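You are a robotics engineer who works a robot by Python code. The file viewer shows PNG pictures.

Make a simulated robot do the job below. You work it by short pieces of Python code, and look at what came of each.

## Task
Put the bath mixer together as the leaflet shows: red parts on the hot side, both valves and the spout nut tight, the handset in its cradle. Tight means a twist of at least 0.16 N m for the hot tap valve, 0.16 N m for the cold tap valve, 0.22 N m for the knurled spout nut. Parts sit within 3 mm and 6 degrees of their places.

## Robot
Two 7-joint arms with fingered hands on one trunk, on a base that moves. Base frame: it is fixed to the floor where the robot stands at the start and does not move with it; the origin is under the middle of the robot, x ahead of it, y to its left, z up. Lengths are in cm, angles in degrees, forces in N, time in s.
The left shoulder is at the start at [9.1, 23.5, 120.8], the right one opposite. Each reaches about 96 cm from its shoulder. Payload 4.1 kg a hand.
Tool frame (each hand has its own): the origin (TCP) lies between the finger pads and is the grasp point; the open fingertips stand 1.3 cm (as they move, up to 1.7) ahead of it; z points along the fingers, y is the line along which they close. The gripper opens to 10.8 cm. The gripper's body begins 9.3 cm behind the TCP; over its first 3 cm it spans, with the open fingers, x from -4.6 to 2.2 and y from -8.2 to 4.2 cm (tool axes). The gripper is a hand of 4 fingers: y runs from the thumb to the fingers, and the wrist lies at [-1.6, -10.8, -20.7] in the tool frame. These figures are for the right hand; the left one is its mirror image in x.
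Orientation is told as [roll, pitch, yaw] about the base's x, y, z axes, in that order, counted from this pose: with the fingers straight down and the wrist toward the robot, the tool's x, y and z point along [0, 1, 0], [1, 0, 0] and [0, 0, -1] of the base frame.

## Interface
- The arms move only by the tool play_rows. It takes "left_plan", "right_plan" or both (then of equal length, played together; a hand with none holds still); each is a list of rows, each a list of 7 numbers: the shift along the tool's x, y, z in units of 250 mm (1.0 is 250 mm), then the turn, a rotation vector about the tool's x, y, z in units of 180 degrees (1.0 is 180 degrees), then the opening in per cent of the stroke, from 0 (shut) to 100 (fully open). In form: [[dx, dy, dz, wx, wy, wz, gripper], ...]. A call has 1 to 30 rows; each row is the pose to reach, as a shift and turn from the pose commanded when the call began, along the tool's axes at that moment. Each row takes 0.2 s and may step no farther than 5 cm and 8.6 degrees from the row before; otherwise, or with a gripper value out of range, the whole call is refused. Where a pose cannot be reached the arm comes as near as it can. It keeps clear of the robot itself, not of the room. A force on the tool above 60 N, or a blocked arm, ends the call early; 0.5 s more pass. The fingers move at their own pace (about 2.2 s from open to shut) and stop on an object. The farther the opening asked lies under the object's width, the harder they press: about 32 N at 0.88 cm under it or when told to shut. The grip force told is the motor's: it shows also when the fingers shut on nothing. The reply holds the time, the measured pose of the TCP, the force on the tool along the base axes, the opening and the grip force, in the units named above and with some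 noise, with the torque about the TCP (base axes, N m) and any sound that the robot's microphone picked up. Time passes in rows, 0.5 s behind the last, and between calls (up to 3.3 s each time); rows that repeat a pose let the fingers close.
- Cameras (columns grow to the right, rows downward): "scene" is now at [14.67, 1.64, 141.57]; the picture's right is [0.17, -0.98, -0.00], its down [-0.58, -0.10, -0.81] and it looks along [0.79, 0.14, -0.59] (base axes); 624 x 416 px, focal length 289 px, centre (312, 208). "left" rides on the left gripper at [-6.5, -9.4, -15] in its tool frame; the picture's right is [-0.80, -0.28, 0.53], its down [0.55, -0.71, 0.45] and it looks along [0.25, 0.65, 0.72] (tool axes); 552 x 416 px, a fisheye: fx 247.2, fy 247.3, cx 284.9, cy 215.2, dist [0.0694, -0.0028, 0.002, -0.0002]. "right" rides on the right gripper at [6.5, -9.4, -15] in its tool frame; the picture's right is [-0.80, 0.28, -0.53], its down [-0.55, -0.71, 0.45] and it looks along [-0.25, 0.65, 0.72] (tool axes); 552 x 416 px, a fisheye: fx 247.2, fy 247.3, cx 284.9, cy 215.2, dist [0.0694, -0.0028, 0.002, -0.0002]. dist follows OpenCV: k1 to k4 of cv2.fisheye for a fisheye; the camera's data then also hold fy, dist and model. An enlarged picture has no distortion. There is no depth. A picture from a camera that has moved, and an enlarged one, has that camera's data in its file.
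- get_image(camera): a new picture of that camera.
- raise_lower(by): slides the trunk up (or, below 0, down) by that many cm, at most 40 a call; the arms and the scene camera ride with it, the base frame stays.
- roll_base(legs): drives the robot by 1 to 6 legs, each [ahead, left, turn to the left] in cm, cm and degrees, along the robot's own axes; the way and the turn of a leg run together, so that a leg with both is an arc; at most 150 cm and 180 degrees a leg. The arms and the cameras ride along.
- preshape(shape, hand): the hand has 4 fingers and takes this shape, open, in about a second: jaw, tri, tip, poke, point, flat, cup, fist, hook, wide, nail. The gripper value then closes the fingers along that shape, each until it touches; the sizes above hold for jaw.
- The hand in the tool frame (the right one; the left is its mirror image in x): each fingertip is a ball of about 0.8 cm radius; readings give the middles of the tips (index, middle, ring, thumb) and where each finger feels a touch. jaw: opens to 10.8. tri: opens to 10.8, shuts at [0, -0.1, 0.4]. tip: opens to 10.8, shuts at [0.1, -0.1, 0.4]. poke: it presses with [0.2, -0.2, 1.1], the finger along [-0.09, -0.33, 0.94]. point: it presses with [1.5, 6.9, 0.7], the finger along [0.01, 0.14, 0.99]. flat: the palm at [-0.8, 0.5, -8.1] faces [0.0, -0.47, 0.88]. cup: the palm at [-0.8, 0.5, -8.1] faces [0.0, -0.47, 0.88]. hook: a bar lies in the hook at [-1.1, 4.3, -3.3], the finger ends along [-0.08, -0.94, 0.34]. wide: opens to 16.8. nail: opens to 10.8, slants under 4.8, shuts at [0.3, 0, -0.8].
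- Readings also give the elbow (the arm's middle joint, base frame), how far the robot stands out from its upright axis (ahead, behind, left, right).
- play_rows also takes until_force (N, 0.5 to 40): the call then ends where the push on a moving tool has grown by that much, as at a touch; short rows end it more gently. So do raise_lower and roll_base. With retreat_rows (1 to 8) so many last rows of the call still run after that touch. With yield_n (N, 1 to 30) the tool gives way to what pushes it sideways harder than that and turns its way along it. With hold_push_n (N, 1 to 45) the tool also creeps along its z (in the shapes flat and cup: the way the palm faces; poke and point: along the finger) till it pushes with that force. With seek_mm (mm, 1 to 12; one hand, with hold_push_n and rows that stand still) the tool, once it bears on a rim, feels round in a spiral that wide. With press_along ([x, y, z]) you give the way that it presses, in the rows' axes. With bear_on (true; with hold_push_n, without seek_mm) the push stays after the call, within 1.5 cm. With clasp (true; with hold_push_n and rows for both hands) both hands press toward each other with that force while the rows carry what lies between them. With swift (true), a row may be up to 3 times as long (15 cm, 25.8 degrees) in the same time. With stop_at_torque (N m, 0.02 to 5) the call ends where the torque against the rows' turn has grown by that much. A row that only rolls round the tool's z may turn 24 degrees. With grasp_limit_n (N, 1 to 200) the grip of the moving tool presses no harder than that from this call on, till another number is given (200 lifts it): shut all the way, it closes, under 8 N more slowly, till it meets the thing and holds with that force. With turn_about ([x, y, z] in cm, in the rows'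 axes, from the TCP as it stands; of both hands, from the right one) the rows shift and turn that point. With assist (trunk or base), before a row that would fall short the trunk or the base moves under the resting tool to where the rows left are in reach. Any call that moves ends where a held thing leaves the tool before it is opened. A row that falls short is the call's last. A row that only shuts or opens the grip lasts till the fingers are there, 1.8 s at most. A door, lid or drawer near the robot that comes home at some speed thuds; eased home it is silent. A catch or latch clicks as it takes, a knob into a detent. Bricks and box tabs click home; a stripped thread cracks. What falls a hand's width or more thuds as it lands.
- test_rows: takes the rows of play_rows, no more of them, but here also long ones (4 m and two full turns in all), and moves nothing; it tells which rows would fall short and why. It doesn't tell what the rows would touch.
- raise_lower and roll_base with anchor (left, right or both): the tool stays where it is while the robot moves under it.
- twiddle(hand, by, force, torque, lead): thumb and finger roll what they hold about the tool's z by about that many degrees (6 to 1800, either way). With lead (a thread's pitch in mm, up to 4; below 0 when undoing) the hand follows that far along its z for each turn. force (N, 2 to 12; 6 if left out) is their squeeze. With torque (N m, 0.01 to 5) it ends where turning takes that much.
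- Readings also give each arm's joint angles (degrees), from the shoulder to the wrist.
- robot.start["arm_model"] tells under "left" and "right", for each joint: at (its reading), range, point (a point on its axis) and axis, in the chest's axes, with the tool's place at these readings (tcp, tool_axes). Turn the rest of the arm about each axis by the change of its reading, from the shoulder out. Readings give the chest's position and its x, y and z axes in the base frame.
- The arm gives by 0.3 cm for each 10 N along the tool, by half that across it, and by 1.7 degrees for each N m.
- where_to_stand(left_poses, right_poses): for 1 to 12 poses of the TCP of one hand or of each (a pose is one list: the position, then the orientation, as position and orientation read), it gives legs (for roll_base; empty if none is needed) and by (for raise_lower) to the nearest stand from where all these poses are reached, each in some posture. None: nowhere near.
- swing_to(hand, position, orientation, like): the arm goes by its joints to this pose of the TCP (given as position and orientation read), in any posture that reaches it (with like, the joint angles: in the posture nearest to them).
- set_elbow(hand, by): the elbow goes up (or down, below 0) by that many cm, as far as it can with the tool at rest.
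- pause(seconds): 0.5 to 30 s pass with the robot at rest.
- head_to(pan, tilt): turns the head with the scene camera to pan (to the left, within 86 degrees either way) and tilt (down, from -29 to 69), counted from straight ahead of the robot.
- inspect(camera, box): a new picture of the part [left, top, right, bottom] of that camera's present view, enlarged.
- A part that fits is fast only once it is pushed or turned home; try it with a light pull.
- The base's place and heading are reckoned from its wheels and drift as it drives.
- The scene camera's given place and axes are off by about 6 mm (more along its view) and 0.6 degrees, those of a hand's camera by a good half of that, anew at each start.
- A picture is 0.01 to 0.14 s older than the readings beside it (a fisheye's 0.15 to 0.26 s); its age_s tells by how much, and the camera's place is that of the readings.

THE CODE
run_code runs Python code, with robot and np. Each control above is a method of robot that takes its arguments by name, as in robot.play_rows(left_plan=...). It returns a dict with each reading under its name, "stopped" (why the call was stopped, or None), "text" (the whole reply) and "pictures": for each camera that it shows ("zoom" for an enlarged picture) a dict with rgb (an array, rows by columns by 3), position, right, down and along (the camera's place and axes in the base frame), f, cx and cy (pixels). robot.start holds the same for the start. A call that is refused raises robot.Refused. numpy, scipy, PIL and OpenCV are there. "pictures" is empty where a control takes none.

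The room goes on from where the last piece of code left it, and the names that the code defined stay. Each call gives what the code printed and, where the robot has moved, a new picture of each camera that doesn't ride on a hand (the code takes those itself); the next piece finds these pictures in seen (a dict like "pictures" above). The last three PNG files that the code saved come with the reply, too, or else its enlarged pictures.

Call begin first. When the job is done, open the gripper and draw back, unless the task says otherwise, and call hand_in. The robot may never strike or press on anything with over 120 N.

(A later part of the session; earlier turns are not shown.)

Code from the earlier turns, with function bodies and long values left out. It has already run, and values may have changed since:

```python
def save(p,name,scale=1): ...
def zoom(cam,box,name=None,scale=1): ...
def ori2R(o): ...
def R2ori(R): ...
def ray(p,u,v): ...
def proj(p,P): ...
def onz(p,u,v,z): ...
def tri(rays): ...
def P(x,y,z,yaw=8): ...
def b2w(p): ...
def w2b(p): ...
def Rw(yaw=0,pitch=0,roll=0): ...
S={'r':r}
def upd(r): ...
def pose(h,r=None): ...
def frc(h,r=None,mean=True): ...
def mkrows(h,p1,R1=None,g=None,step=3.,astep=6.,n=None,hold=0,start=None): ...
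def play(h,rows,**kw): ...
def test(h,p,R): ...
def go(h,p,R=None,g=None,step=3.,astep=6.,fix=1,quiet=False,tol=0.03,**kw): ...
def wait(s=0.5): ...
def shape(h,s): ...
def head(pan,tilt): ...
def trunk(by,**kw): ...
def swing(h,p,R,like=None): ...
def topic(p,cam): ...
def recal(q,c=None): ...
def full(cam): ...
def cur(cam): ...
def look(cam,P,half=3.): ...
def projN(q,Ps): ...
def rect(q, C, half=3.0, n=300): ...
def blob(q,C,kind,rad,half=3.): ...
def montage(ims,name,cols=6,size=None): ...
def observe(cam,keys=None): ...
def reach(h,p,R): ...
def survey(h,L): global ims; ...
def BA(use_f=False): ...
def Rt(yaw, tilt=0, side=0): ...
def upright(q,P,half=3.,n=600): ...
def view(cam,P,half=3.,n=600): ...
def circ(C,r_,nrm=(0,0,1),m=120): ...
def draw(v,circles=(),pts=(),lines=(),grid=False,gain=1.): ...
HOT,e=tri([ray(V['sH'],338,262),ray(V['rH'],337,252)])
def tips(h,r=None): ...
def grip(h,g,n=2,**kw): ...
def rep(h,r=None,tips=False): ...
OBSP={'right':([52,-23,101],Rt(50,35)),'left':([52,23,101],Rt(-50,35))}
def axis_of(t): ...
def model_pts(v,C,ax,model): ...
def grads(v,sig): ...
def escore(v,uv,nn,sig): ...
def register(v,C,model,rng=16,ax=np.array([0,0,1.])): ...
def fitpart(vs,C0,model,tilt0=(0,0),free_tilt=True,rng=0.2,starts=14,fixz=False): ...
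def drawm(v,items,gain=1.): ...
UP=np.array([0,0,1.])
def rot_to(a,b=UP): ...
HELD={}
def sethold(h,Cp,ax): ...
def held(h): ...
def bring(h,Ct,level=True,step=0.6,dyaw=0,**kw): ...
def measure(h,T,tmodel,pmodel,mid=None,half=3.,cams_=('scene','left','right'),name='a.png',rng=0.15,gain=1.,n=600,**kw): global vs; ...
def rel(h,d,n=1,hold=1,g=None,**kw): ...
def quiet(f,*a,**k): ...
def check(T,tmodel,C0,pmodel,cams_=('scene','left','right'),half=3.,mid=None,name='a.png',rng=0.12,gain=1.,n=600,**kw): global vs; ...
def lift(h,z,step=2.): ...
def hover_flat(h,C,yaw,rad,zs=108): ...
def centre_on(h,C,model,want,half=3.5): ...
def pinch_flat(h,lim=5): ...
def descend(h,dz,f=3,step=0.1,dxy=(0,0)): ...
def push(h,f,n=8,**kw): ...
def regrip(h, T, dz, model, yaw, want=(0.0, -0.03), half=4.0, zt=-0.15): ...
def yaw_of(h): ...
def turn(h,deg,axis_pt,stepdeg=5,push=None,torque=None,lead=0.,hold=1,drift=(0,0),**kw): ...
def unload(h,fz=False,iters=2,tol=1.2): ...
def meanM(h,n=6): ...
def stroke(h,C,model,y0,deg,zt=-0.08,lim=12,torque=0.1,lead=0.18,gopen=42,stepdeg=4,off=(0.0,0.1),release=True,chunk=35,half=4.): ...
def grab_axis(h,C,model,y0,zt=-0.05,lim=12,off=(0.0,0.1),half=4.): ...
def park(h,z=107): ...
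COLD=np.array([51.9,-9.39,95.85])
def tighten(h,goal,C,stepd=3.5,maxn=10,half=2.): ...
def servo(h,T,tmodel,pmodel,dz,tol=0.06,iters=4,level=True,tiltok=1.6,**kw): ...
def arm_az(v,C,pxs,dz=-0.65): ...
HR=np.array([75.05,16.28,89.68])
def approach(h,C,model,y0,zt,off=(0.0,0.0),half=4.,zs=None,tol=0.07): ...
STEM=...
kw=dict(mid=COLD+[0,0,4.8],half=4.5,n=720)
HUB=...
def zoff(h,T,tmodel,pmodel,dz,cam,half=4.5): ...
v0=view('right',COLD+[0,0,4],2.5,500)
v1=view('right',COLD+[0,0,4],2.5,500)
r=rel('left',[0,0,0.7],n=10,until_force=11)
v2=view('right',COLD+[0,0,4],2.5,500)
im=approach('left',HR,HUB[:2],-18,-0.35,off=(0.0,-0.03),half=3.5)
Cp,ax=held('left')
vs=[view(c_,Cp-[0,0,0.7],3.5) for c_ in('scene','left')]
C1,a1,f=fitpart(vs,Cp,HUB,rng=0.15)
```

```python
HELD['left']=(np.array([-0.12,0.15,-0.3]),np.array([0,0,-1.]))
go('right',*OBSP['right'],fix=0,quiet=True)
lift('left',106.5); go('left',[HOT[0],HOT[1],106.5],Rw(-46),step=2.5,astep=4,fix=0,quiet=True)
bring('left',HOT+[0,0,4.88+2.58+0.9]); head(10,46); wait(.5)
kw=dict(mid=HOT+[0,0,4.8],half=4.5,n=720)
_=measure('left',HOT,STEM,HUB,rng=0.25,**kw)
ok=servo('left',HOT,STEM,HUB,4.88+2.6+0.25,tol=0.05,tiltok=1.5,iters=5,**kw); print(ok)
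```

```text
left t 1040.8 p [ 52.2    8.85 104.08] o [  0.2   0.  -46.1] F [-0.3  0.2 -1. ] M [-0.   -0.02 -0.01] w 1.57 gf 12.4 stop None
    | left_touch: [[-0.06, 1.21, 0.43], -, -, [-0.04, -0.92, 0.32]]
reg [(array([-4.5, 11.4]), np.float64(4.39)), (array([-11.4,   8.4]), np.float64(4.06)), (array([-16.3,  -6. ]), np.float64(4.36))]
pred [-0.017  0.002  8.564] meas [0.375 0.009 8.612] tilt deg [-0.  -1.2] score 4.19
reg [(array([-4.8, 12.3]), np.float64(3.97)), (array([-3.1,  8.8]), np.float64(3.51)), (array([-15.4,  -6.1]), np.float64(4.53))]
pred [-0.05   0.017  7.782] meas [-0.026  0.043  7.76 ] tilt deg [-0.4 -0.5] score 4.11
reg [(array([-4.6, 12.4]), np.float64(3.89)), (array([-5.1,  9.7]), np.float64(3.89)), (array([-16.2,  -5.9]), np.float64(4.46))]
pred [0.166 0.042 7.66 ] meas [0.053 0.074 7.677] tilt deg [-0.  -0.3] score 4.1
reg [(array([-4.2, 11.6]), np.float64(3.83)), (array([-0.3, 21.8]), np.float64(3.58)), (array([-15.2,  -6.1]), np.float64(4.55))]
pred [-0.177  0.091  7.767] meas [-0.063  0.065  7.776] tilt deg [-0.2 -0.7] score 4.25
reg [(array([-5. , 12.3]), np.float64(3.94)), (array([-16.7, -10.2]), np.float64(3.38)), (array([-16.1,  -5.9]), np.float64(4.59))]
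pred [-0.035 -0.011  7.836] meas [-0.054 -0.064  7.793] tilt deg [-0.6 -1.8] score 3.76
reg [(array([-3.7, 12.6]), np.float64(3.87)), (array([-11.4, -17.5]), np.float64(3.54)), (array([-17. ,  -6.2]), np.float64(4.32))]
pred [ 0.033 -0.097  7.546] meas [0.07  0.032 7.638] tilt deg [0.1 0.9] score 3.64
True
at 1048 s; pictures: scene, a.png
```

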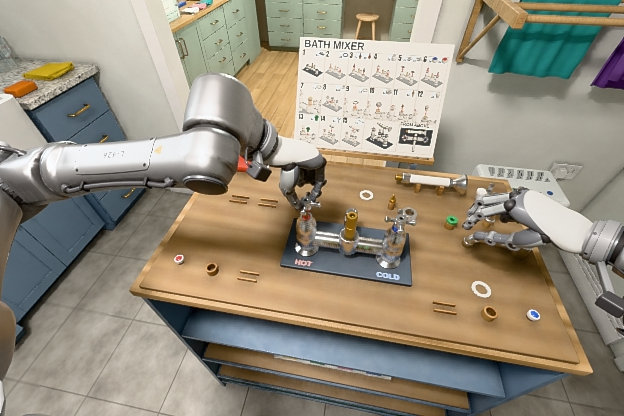

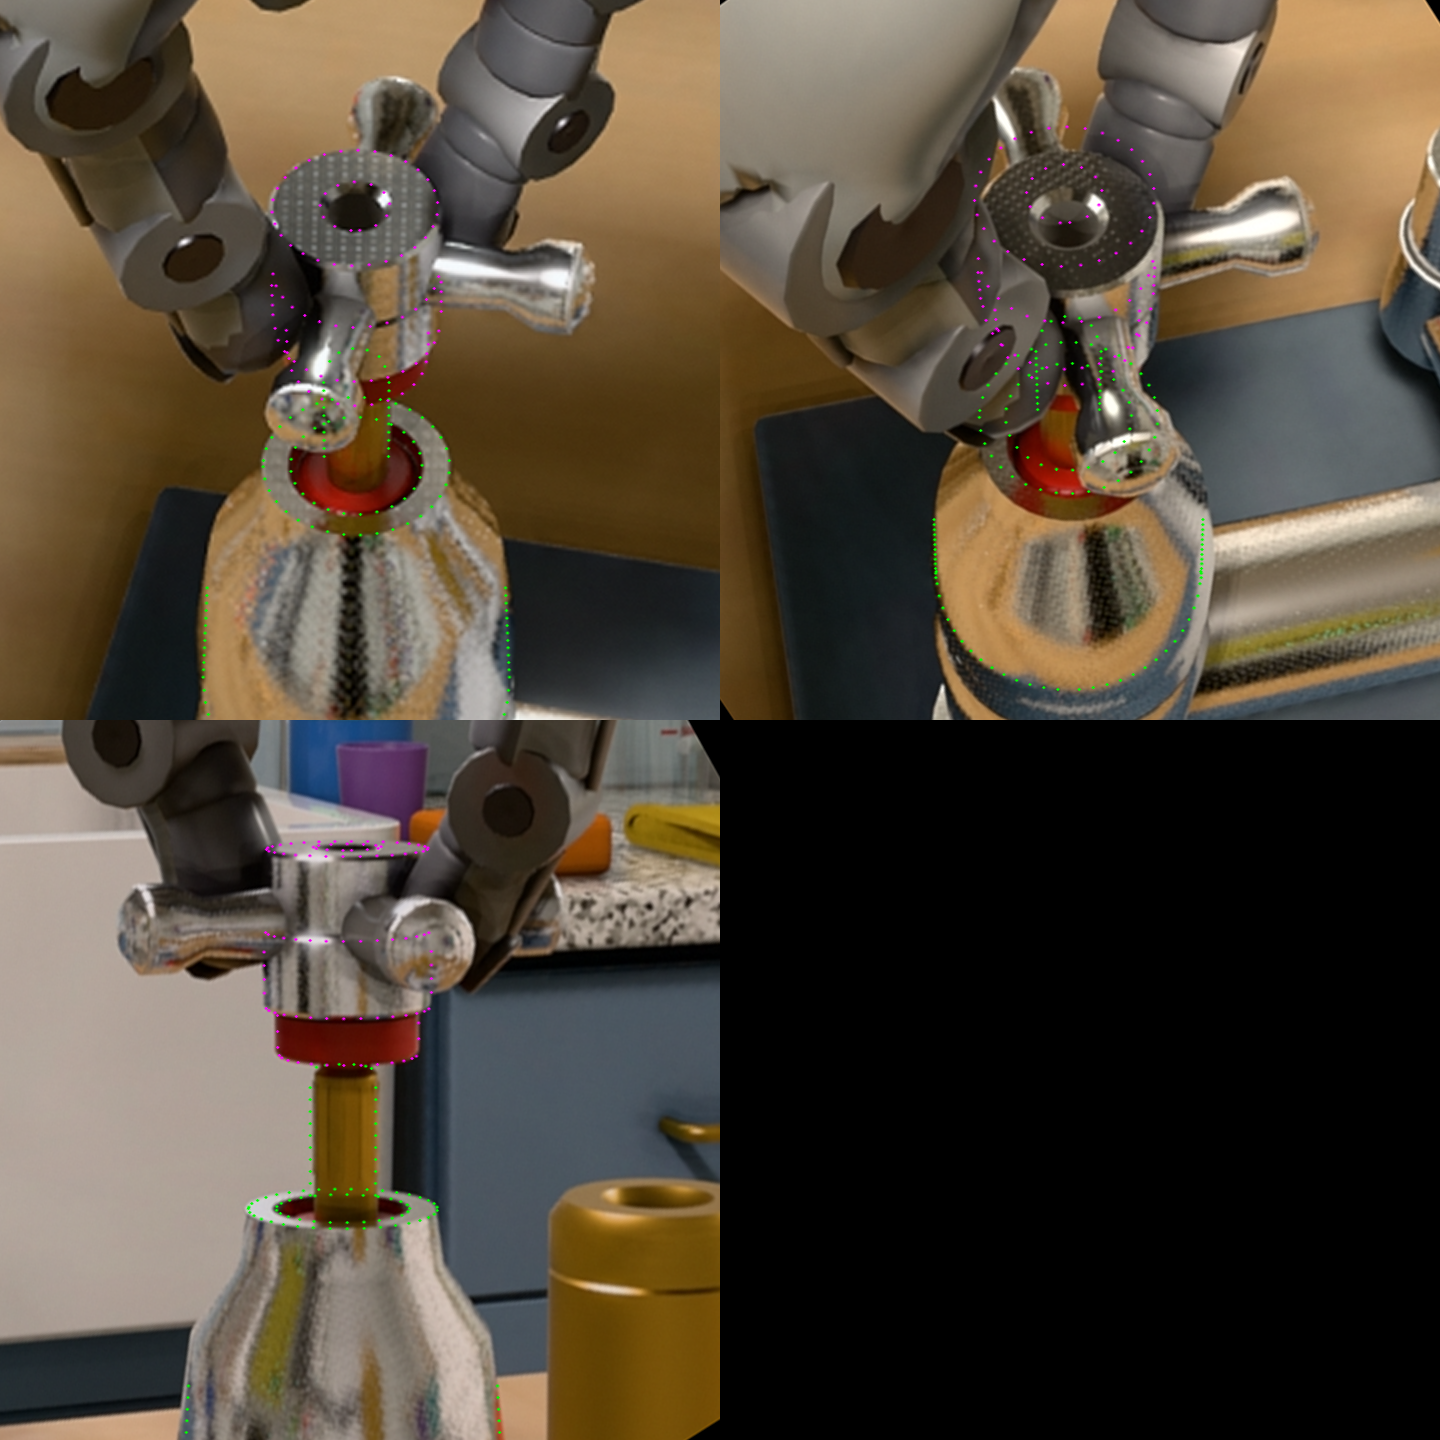

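```python
C1=held('left')[0]
Q=[onz(vs[0],*p_,C1[2]-0.9) for p_ in[(312,418),(397,98),(590,290)]]
az=np.degrees(np.arctan2(*(Q[1]-Q[0])[[1,0]])); print(az,np.degrees(np.arctan2(*(Q[2]-C1)[[1,0]])))
if abs(az+1)>2.5:
    turn('left',az+1,C1,stepdeg=2); wait(.5); measure('left',HOT,STEM,HUB,cams_=('scene','right'),starts=6,**kw)
    print(servo('left',HOT,STEM,HUB,4.88+2.6+0.25,tol=0.05,level=False,iters=3,cams_=('scene','right'),**kw))
descend('left',2.3,f=4,step=0.1)
push('left',8,n=10); wait(.5)
_=measure('left',HOT,STEM[2:],HUB,starts=6,cams_=('scene','right'),**kw)
```

```text
0.5860510613478359 -89.52830039499042
left t 1052.8 p [ 51.93   8.74 101.42] o [ -1.5  -1.  -46. ] F [ 0.1 -1.   2.1] M [ 0.01 -0.03  0.02] w 1.65 gf 12.3 stop stopped in row 21 (left hand): the force on the tool changed by as much as was asked; the commanded pose now lies on the row's line, as far along as the tool got
    | left_touch: [[0.02, 1.24, 0.37], -, -, [0.0, -0.85, 0.28]]
    | heard: snap
    | stopped in row 21 (left hand): the force on the tool changed by as much as was asked; the commanded pose now lies on the row's line, as far along as the tool got
left t 1053.4 p [ 51.93   8.74 101.42] o [ -1.5  -1.  -46. ] F [0.1 0.  2.1] M [ 0.    0.01 -0.02] w 1.65 gf 11.9 stop None
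    | left_touch: [[0.03, 1.13, 0.35], -, -, [-0.05, -0.89, 0.25]]
left t 1055.7 p [ 51.92   8.88 101.15] o [ -1.5  -1.1 -46. ] F [ 0.2 -0.1  6.3] M [-0.03  0.    0.04] w 1.69 gf 11.7 stop None
    | left_touch: [[0.01, 1.08, 0.39], -, -, [-0.02, -0.93, 0.24]]
reg [(array([-3.9, 12.8]), np.float64(3.41)), (array([-21.3,  -6.1]), np.float64(4.39))]
pred [0.141 0.163 5.729] meas [0.106 0.003 5.957] tilt deg [0.2 0.5] score 4.37
at 1056 s; pictures: scene, a.png
```

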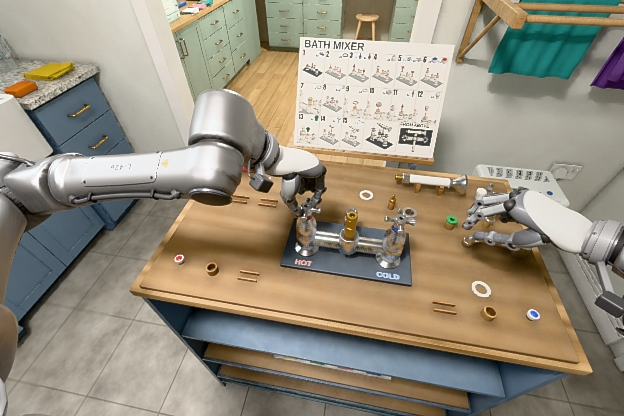

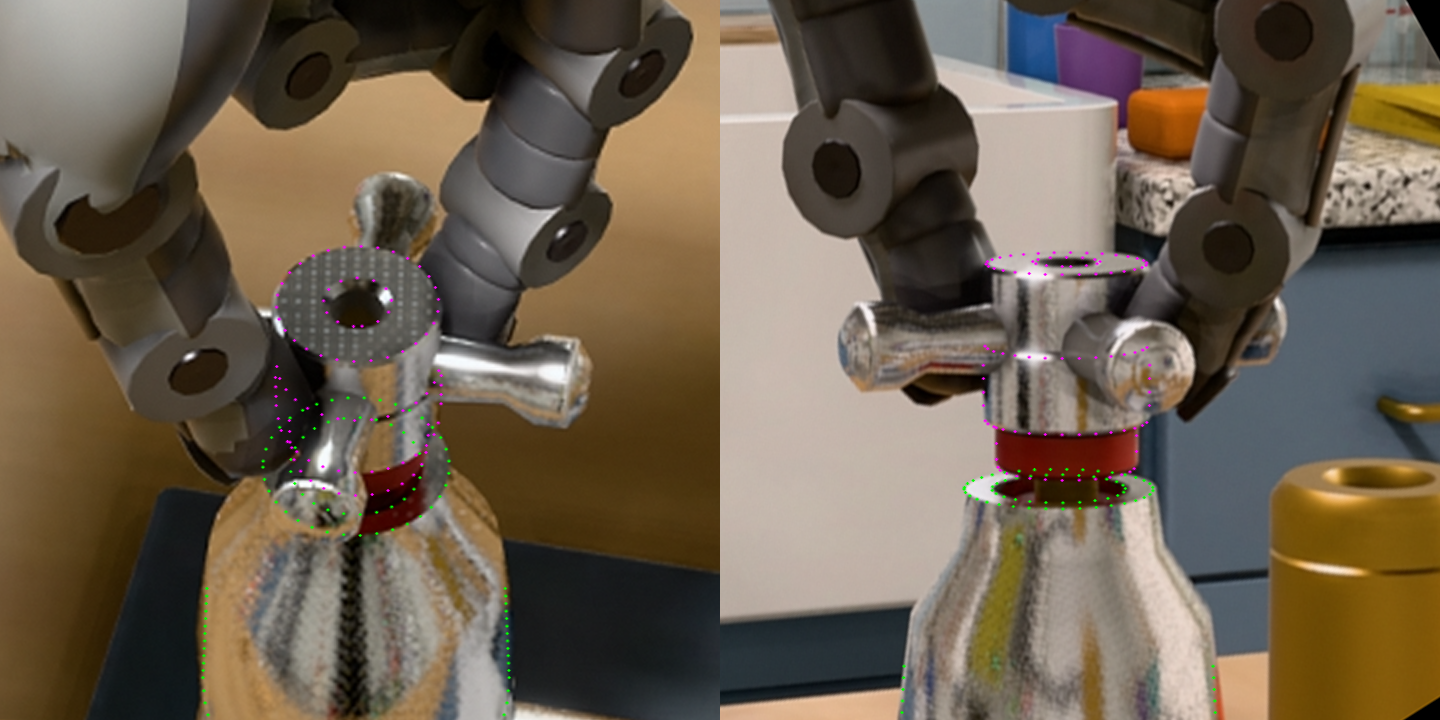

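```python
r=rel('left',[0,0,0.5],n=8,until_force=10); wait(.5); rep('left'); rel('left',[0,0,-0.15])
grip('left',36,n=3); wait(.5); lift('left',108); grip('left',32)
CR=np.array([44.41,35.79,88.62]); head(30,52)
CAP=[('rim',0.71,0.03,0),('far',0.97,-0.03,0),('side',1.0,-0.6,-0.1),('near',0.98,-0.68,0)]
print(reach('left',[CR[0],CR[1],88.6],Rw(-70)))
go('left',[CR[0]+2,CR[1],104],Rw(-70),fix=0,quiet=True); go('left',[CR[0],CR[1],94],Rw(-70),fix=0); wait(.5)
vs=[view(c_,CR-[0,0,0.4],2.) for c_ in('scene','left','right')]
montage([drawm(v,[(CR,UP,CAP)]) for v in vs if v is not None],'a.png',size=(450,450))
```

```text
left t 1058.6 p [ 51.9    8.8  101.35] o [ -1.6  -1.  -46. ] F [ 0.3  0.1 -0.3] M [0.04 0.03 0.  ] w 1.68 gf 12.1 stop None
    | left_touch: [[-0.01, 1.14, 0.35], -, -, [0.03, -0.91, 0.26]]
True
left t 1069.6 p [44.55 35.77 94.14] o [ -0.2   0.  -69.9] F [-0.1  0.   0.3] M [-0.01 -0.02  0.02] w 3.5 gf 0.0 stop None
at 1070 s; pictures: scene, a.png
```

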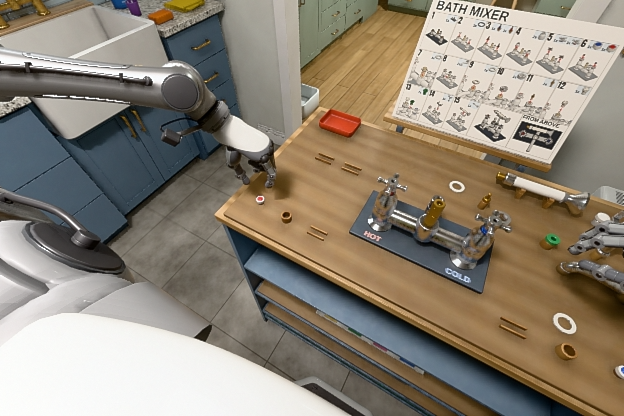

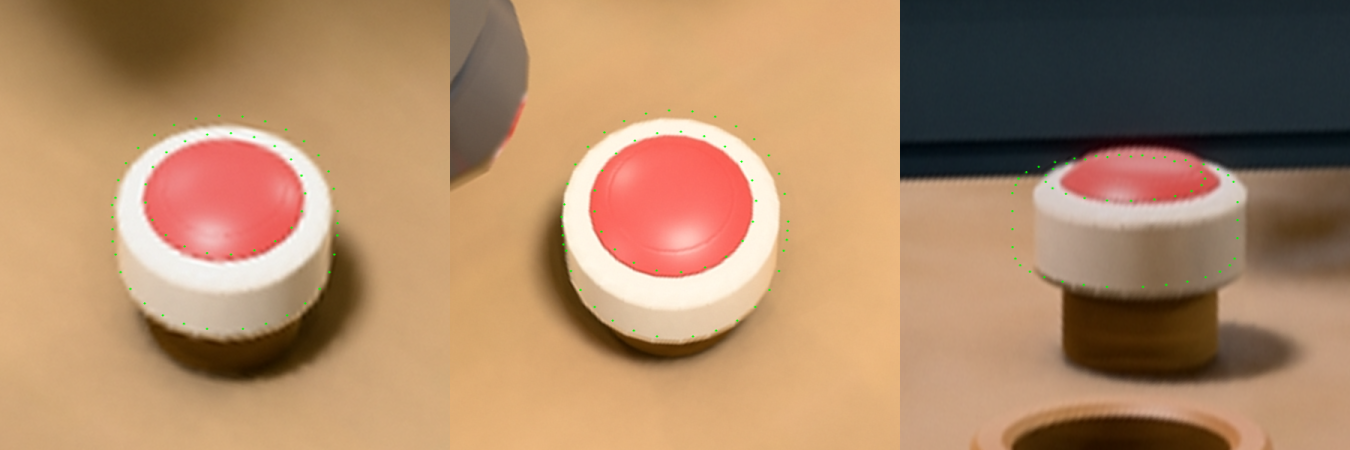

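```python
CAP=[('rim',0.71,0.0,0),('far',0.93,-0.12,0),('side',0.95,-0.75,-0.2),('near',0.93,-0.82,0)]
CR=np.array([44.41,35.79,88.65])
im=approach('left',CR,CAP,-70,-0.05,off=(-0.03,0.0),half=2.5,zs=94)
grip('left',0,n=12,grasp_limit_n=6); rep('left',tips=True)
grip('left',0,n=5,grasp_limit_n=9); sethold('left',CR,UP)
rel('left',[0,0,2.5],n=8,until_force=5); wait(.5); rep('left',tips=True)
Cp,ax=held('left'); vs=[view(c_,Cp-[0,0,0.7],2.5) for c_ in('scene','left','right')]
C1,a1,f=fitpart(vs[:2],Cp,CAP,rng=0.15); print(C1-Cp,np.degrees(a1[:2]),f); sethold('left',C1,a1); print(HELD['left'])
montage([im]+[drawm(v,[(C1,a1,CAP)]) for v in vs],'b.png',cols=2,size=(500,500))
```

```text
in tool [-0.08 -0.06  2.53] score 7.07 world [44.34 35.78 88.65]
in tool [0.25 0.41 0.08] score 7.15 world [44.61 35.75 88.65]
in tool [ 0.26 -0.15  0.03] score 6.81 world [44.52 35.89 88.65]
in tool [-0.3   0.11  0.05] score 6.63 world [44.46 35.71 88.65]
left t 1079.6 p [44.68 35.87 88.67] o [ -0.1  -0.5 -70. ] F [-0.1 -0.1  0.1] M [-0.02  0.04 -0.03] w 3.5 gf 0.1 stop None
left t 1083.1 p [44.68 35.89 88.71] o [ -0.1  -0.5 -70. ] F [ 0.8 -0.2  0.1] M [-0.02 -0.02  0.02] w 1.03 gf 6.0 stop None
    | left_touch: [[-0.19, 0.77, 0.57], -, -, [-0.13, -0.99, 0.45]]
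    tips [[-0.09, 1.39, 0.46], [0.86, -0.38, -6.29], [2.74, -0.41, -7.08], [-0.03, -1.62, 0.37]] q [20.2, 92.9, -39.7, 128.9, 103.8, -39.6, -39.4]
left t 1087.4 p [44.63 35.78 91.24] o [ -0.1  -0.5 -70. ] F [-0.3 -0.  -0.6] M [ 0.01 -0.04 -0.01] w 0.97 gf 9.4 stop None
    | left_touch: [[-0.18, 0.76, 0.53], -, -, [-0.07, -1.12, 0.42]]
    tips [[-0.12, 1.16, 0.51], [0.86, -0.38, -6.29], [2.74, -0.41, -7.08], [0.03, -1.66, 0.43]] q [21.3, 95.2, -37.7, 130.0, 107.0, -40.7, -39.1]
[-0.069  0.093  0.017] [-2.949  0.792] 4.676962546497932
(array([-0.331, -0.126,  0.053]), array([-0.045, -0.022, -0.999]))
at 1087 s; pictures: scene, b.png
```

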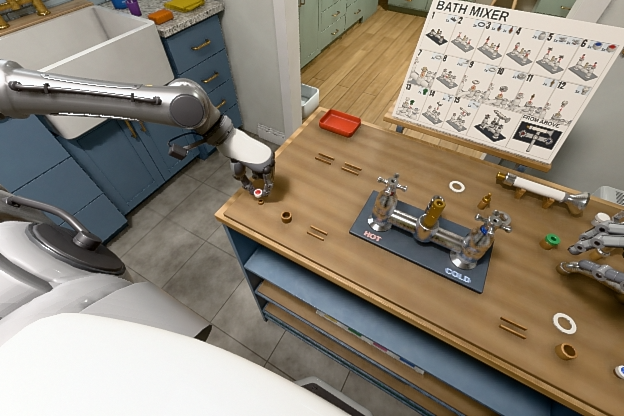

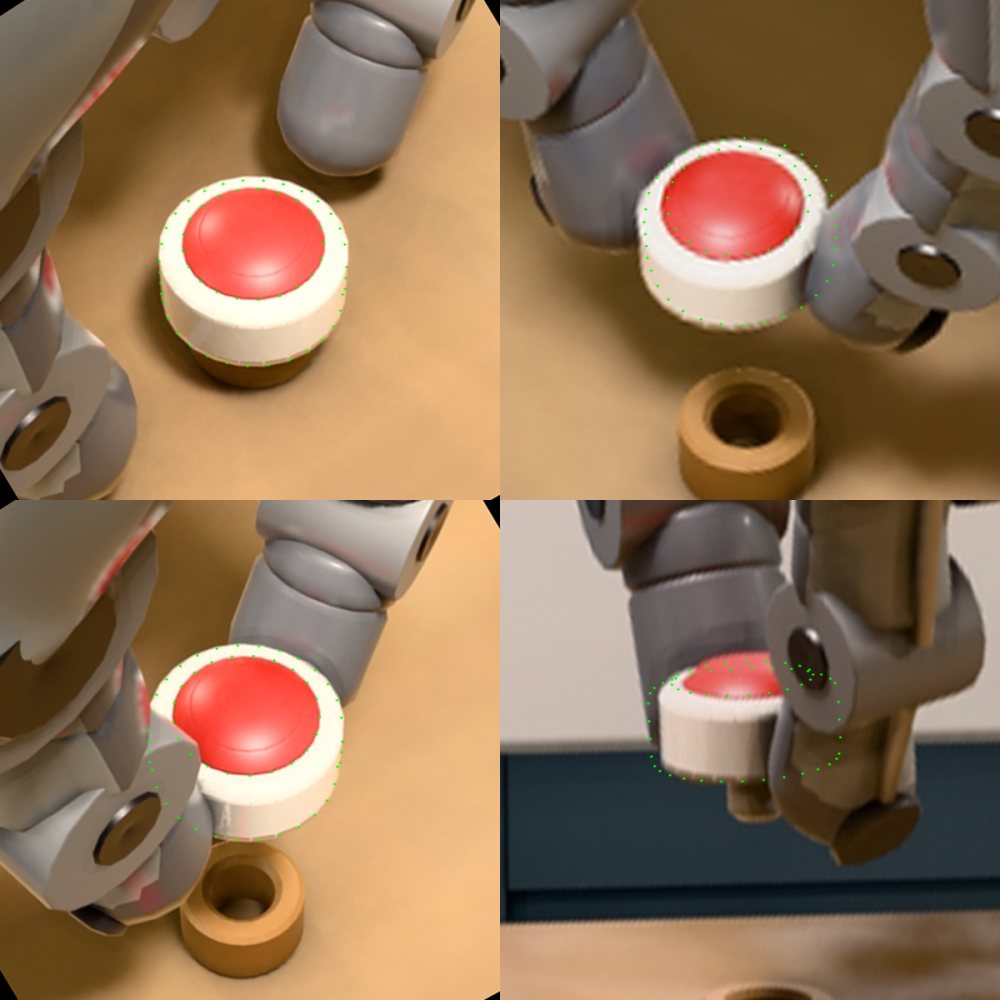

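```python
CAPP=CAP+[('side',0.28,-1.3,-0.95),('near',0.25,-1.4,0)]
HT=HOT+[0.03,0,5.955]; CT=COLD+[0.03,0,5.955]
p,_=pose('left'); go('left',[p[0]+3,p[1],107],Rw(-70),step=2,fix=0,quiet=True)
go('left',[HT[0],HT[1],107],Rw(-46),step=2.5,astep=4,fix=0,quiet=True)
bring('left',HT+[0,0,2.3]); head(10,46); wait(.5)
kw=dict(mid=HT+[0,0,0.3],half=3.2,n=640)
_=measure('left',HT,HUB,CAPP,rng=0.25,**kw)
```

```text
left t 1094.9 p [ 52.66   8.86 103.94] o [ -2.8   1.  -46. ] F [-0.3 -0.1 -0.4] M [-0.01  0.   -0.02] w 0.95 gf 8.9 stop None
    | left_touch: [[-0.18, 0.69, 0.54], -, -, [-0.09, -1.06, 0.43]]
reg [(array([-3.6, 12.5]), np.float64(3.77)), (array([4. , 7.6]), np.float64(3.52)), (array([-16.8,  -9.8]), np.float64(4.88))]
pred [0.077 0.068 2.134] meas [ 0.165 -0.041  2.285] tilt deg [-0.4 -2. ] score 5.13
at 1097 s; pictures: scene, a.png
```

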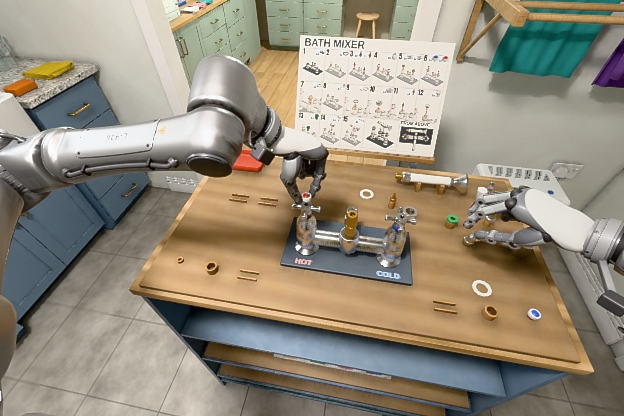

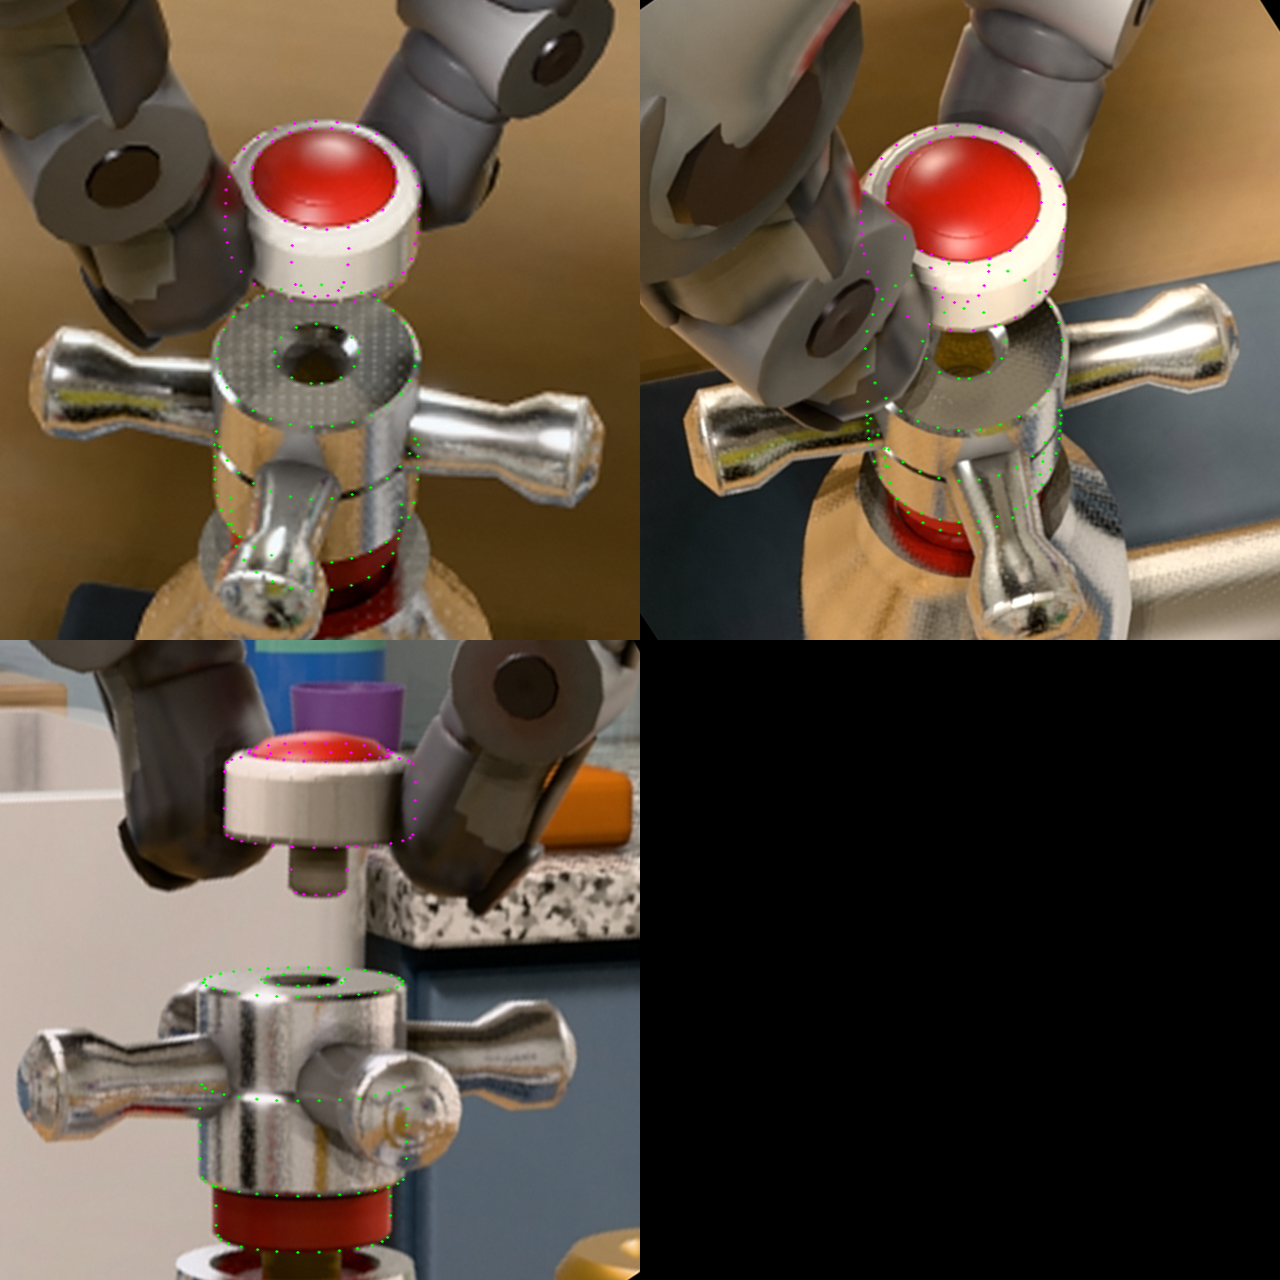

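```python
kw=dict(mid=HT+[0,0,0.0],half=3.2,n=640,cams_=('scene','right'))
ok=servo('left',HT,HUB,CAPP,1.6,tol=0.055,tiltok=1.8,iters=6,**kw); print(ok)
if ok:
    d=HT-held('left')[0]; descend('left',1.1,f=4,step=0.07,dxy=d[:2]*0.5)
    _=measure('left',HT,HUB[2:],CAP,starts=6,name='b.png',**kw)
```

```text
reg [(array([-4.1, 11.9]), np.float64(3.53)), (array([-18. , -11.1]), np.float64(5.04))]
pred [-0.146  0.095  1.566] meas [-0.112  0.054  1.565] tilt deg [2.2 0.4] score 5.62
reg [(array([-3.8, 11.8]), np.float64(3.55)), (array([-18. , -11.8]), np.float64(4.9))]
pred [ 0.033 -0.276  1.624] meas [-0.009 -0.057  1.597] tilt deg [0.4 0.3] score 5.58
reg [(array([-4., 12.]), np.float64(3.55)), (array([-17. , -10.4]), np.float64(4.89))]
pred [-0.008 -0.047  1.597] meas [-0.009 -0.055  1.597] tilt deg [0.6 0.2] score 5.53
reg [(array([-3.6, 12.4]), np.float64(3.57)), (array([-17.7, -10.2]), np.float64(4.94))]
pred [0.05  0.057 1.597] meas [0.101 0.002 1.615] tilt deg [0.9 1.2] score 5.39
reg [(array([-4.6, 11.2]), np.float64(3.54)), (array([-17.7,  -9.9]), np.float64(5.04))]
pred [0.026 0.166 1.425] meas [-0.011  0.071  1.553] tilt deg [ 0.1 -0. ] score 5.37
reg [(array([-5.4, 12.1]), np.float64(3.56)), (array([-17.7, -10.3]), np.float64(4.89))]
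pred [-0.005 -0.082  1.753] meas [ 0.004 -0.021  1.586] tilt deg [ 0.4 -0.1] score 5.32
True
left t 1108.0 p [ 52.57   8.82 102.76] o [ -2.5  -1.1 -46. ] F [0.6 1.1 0.5] M [0.03 0.01 0.04] w 0.99 gf 8.7 stop stopped in row 13 (left hand): the force on the tool changed by as much as was asked; the commanded pose now lies on the row's line, as far along as the tool got
    | left_touch: [[-0.14, 0.71, 0.47], -, -, [0.0, -1.08, 0.39]]
    | stopped in row 13 (left hand): the force on the tool changed by as much as was asked; the commanded pose now lies on the row's line, as far along as the tool got
left t 1108.6 p [ 52.57   8.82 102.75] o [ -2.5  -1.1 -46. ] F [-0.4  0.6  0.5] M [ 0.01  0.01 -0.01] w 1.04 gf 9.2 stop None
    | left_touch: [[-0.19, 0.69, 0.43], -, -, [-0.09, -1.11, 0.38]]
reg [(array([-2., 13.]), np.float64(3.71)), (array([-17.1, -10.3]), np.float64(4.84))]
pred [0.08  0.008 1.036] meas [-0.023 -0.047  1.02 ] tilt deg [-2.1 -3.4] score 5.5
at 1109 s; pictures: scene, a.png, b.png
```

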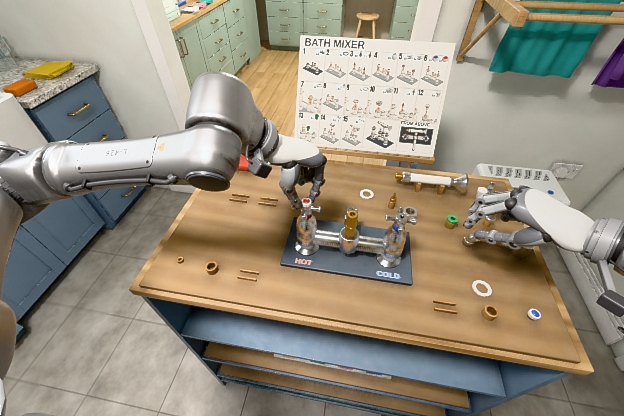

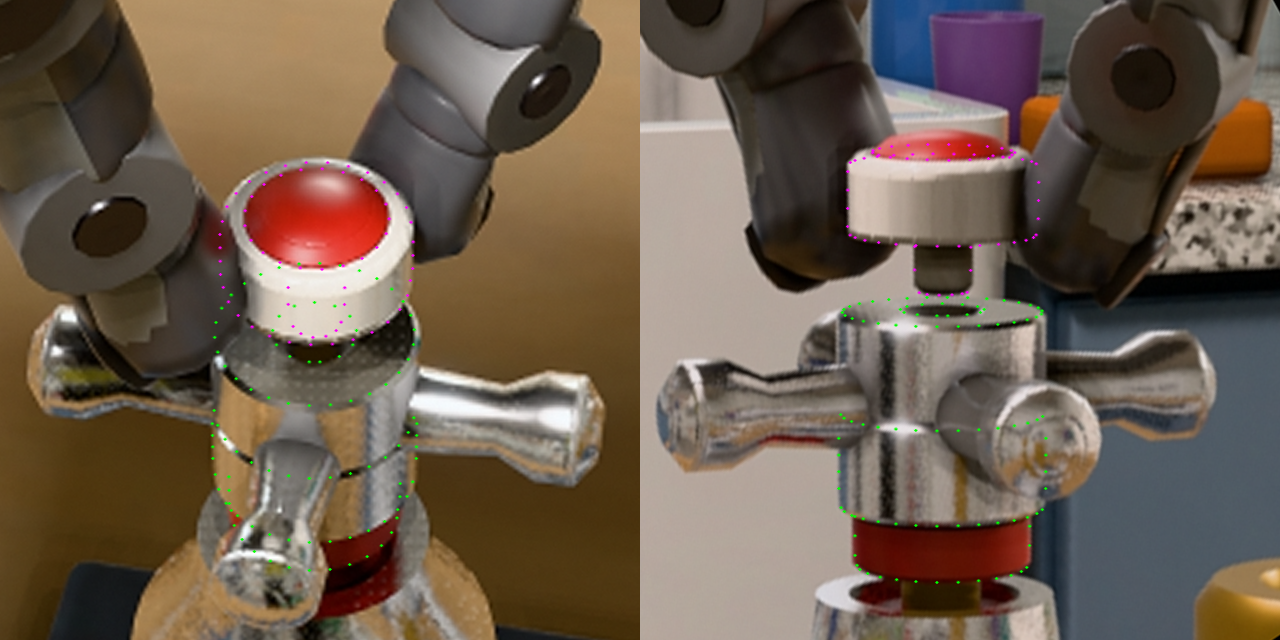

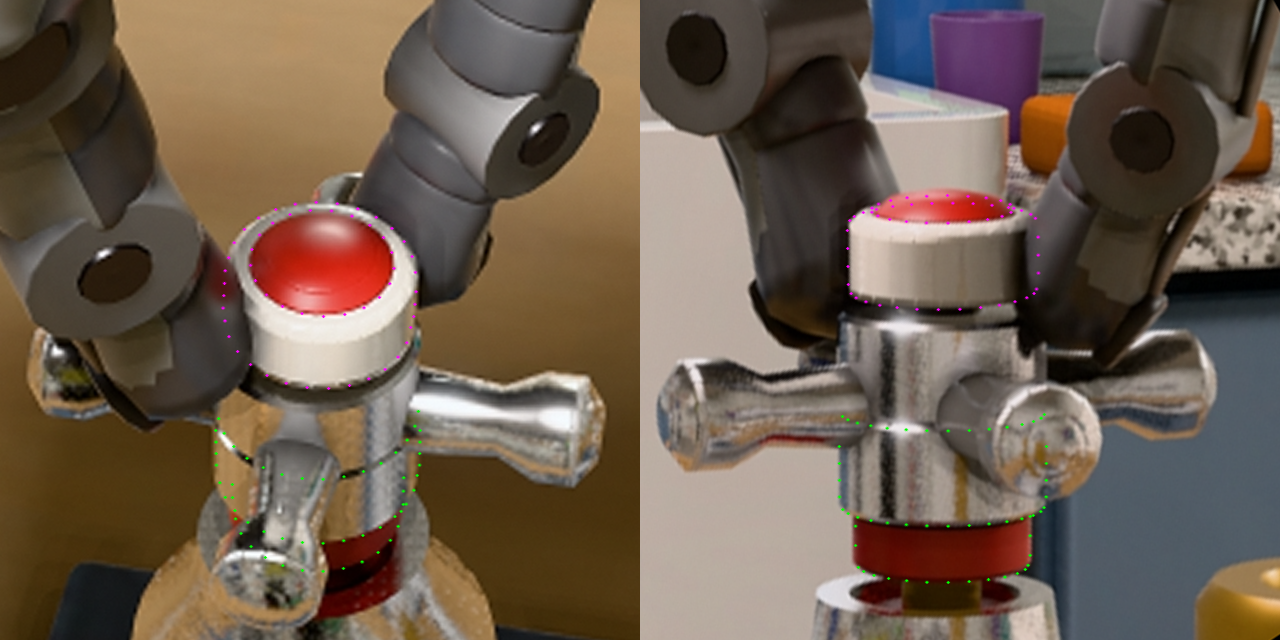

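```python
push('left',6,n=12); wait(.5)
_=measure('left',HT,HUB[2:],CAP,starts=6,name='b.png',**kw)
```

```text
left t 1111.5 p [ 52.35   8.83 102.6 ] o [ -2.5  -1.1 -45.9] F [-0.5  0.2  5.4] M [0.02 0.05 0.08] w 1.11 gf 9.0 stop None
    | left_touch: [[-0.21, 0.79, 0.57], -, -, [0.19, -1.4, 0.66]]
reg [(array([-2.7, 13.2]), np.float64(3.67)), (array([-16.7, -10.1]), np.float64(4.85))]
pred [-0.235 -0.043  0.88 ] meas [-0.096 -0.079  0.926] tilt deg [-4.3 -5.2] score 5.35
at 1112 s; pictures: scene, b.png
```

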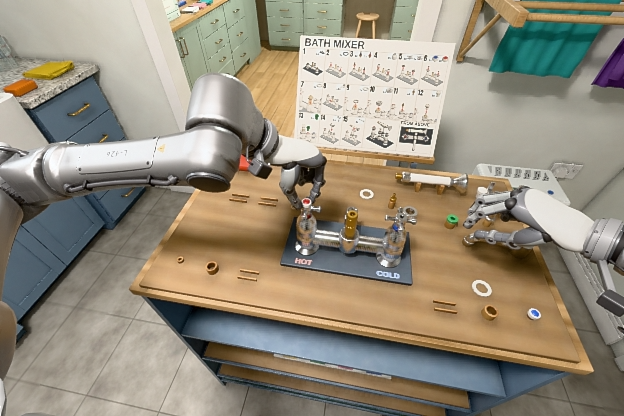

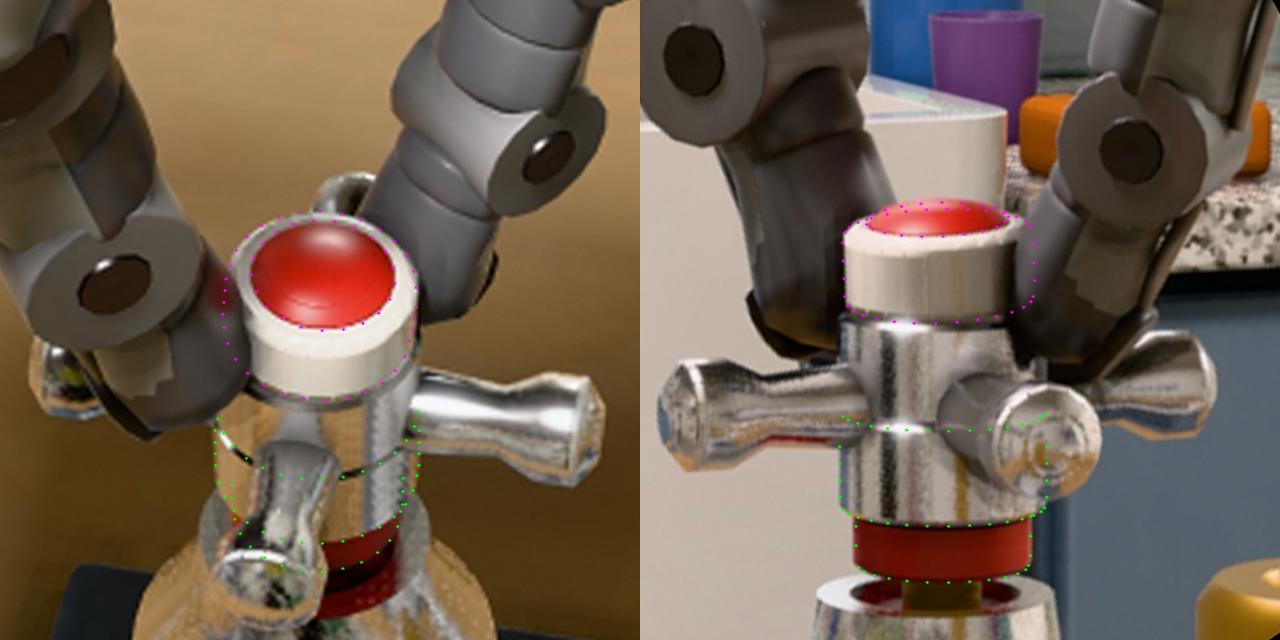

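```python
rel('left',[0,0,0.1]); play('left',[[0,0,0,0,0,0,g] for g in(10,15,20,25,30)]); rep('left'); lift('left',109); wait(.5)
_=check(HT,HUB[2:],HT+[0,0,0.9],CAP,**kw)
shape('left','poke'); rep('left',tips=True)
for g in (50,0):
    grip('left',g); print(g,S['r']['left_fingertips'])
grip('left',100)
p,R=pose('left'); wait(.5); montage([draw(view(c_,p+[0,0,2],6),pts=[p+R@np.array([-0.2,-0.2,1.1])]) for c_ in('scene','right')],'b.png')
```

```text
left t 1115.2 p [ 52.42   8.75 102.37] o [ -2.5  -1.  -45.9] F [-0.1  0.1  0.8] M [-0.02  0.01  0.01] w 2.99 gf 0.1 stop None
reg [(array([-1.4, 12.6]), np.float64(3.73)), (array([-17.1, -10.2]), np.float64(4.92))]
meas [-0.031 -0.019  0.816] tilt deg [-1.7 -0.4] score 5.49
left t 1118.5 p [ 52.4    8.75 109.06] o [ -2.5  -1.  -45.9] F [ 0.2  0.5 -0.3] M [ 0.01 -0.03  0.04] w 0.0 gf 0.0 stop None
    tips [[-0.19, 0.35, 0.54], [1.06, -0.43, -4.53], [2.74, -0.73, -5.57], [-0.63, -0.09, -3.99]] q [64.9, 60.3, -46.4, 137.7, 72.1, -74.0, 44.9]
50 [[-0.28, 0.08, 0.25], [1.05, -0.41, -5.05], [2.69, -0.88, -6.02], [-0.55, -0.25, -4.49]]
0 [[-0.28, 0.08, 0.25], [1.05, -0.41, -5.05], [2.69, -0.88, -6.02], [-0.55, -0.25, -4.49]]
at 1130 s; pictures: scene, a.png, b.png
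```

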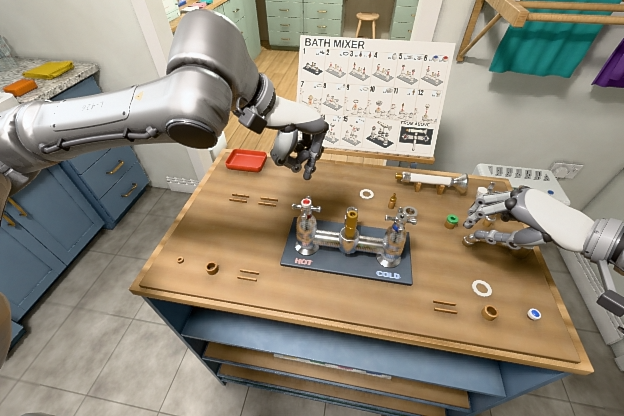

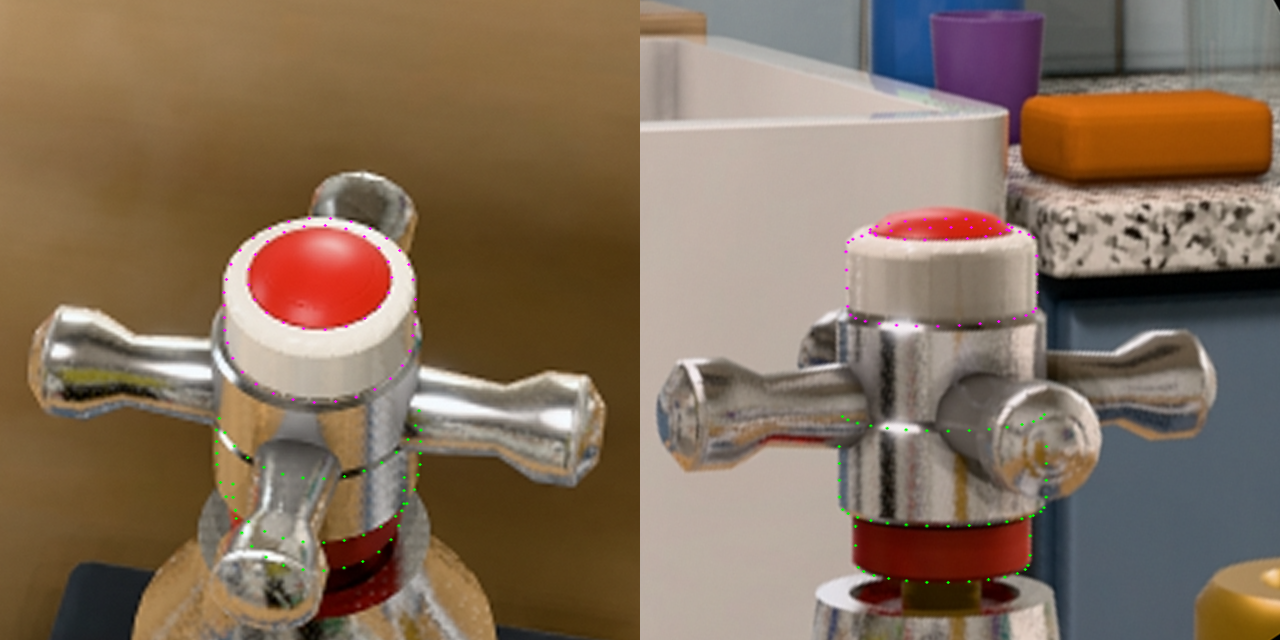

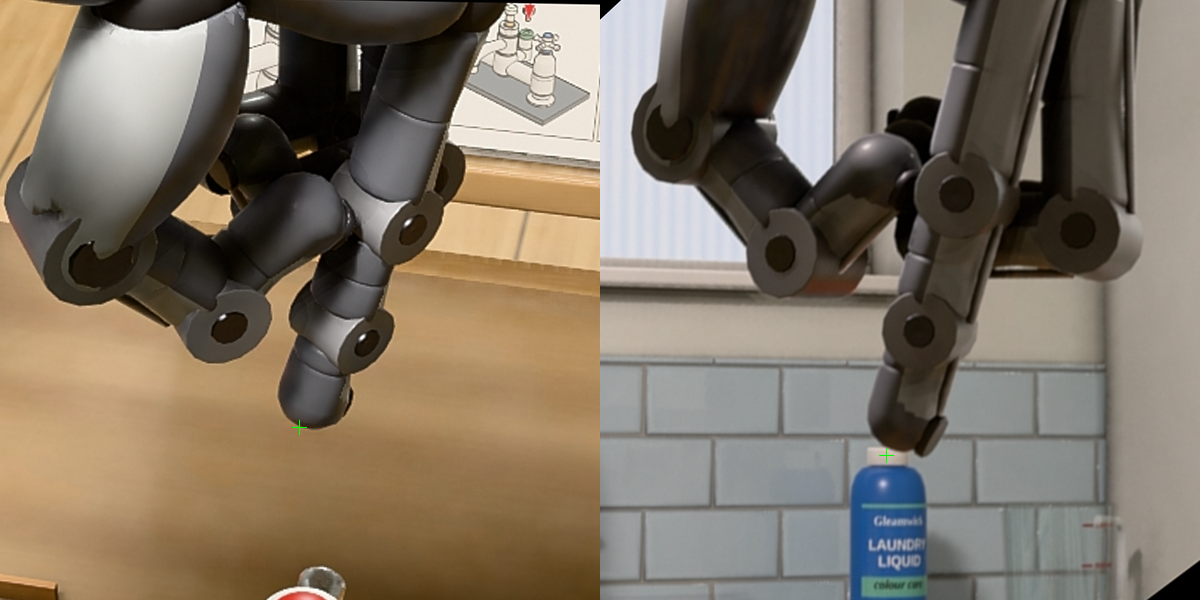

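```python
def poke(h,Ptop,f=8,yaw=None):
    R=pose(h)[1] if yaw is None else Rw(yaw); t=np.array(S['r'][h+'_fingertips'][0])
    c=np.array(Ptop)+[0,0,0.8]-R@t
    go(h,[c[0],c[1],max(pose(h)[0][2],c[2]+1.5)],R,fix=0,quiet=True); go(h,c+[0,0,0.6],R,step=1.5,fix=1,quiet=True,until_force=3)
    descend(h,1.2,f=2.5,step=0.1); push(h,f,n=12); wait(.5); rep(h)
poke('left',HT+[0,0,1.02],f=9,yaw=-46)
v=[view(c_,HT+[0,0,0.8],3) for c_ in('scene','right')]
lift('left',109); wait(.5); _=check(HT,HUB[2:],HT+[0,0,0.82],CAP,**kw); montage([draw(x) for x in v],'b.png')
```

```text
left t 1135.7 p [ 52.41   8.92 104.17] o [  0.    0.  -46.2] F [0.3 0.6 0.2] M [-0.02  0.01  0.01] w 0.0 gf 0.0 stop stopped in row 6 (left hand): the force on the tool changed by as much as was asked; the commanded pose now lies on the row's line, as far along as the tool got
    | heard: snap
    | stopped in row 6 (left hand): the force on the tool changed by as much as was asked; the commanded pose now lies on the row's line, as far along as the tool got
left t 1136.3 p [ 52.41   8.92 104.17] o [  0.    0.  -46.2] F [-0.1  0.5  0.1] M [ 0.01 -0.02  0.01] w 0.0 gf 0.0 stop None
left t 1139.2 p [ 52.53   8.82 104.04] o [ -0.1  -0.7 -45.7] F [ 0.7 -0.5  8.9] M [-0.1   0.02  0.01] w 0.0 gf 0.1 stop None
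    | left_touch: [[-0.5, 0.33, 1.19], -, -, -]
left t 1139.7 p [ 52.51   8.83 104.03] o [ -0.1  -0.7 -45.7] F [ 0.3 -1.  10.2] M [-0.09  0.01  0.02] w 0.0 gf 0.0 stop None
    | left_touch: [[-0.46, 0.37, 1.19], -, -, -]
reg [(array([-1.5, 12.6]), np.float64(3.72)), (array([-19. ,  -8.9]), np.float64(4.78))]
meas [-0.008 -0.007  0.806] tilt deg [-1.5 -0.1] score 5.44
at 1141 s; pictures: scene, a.png, b.png
```

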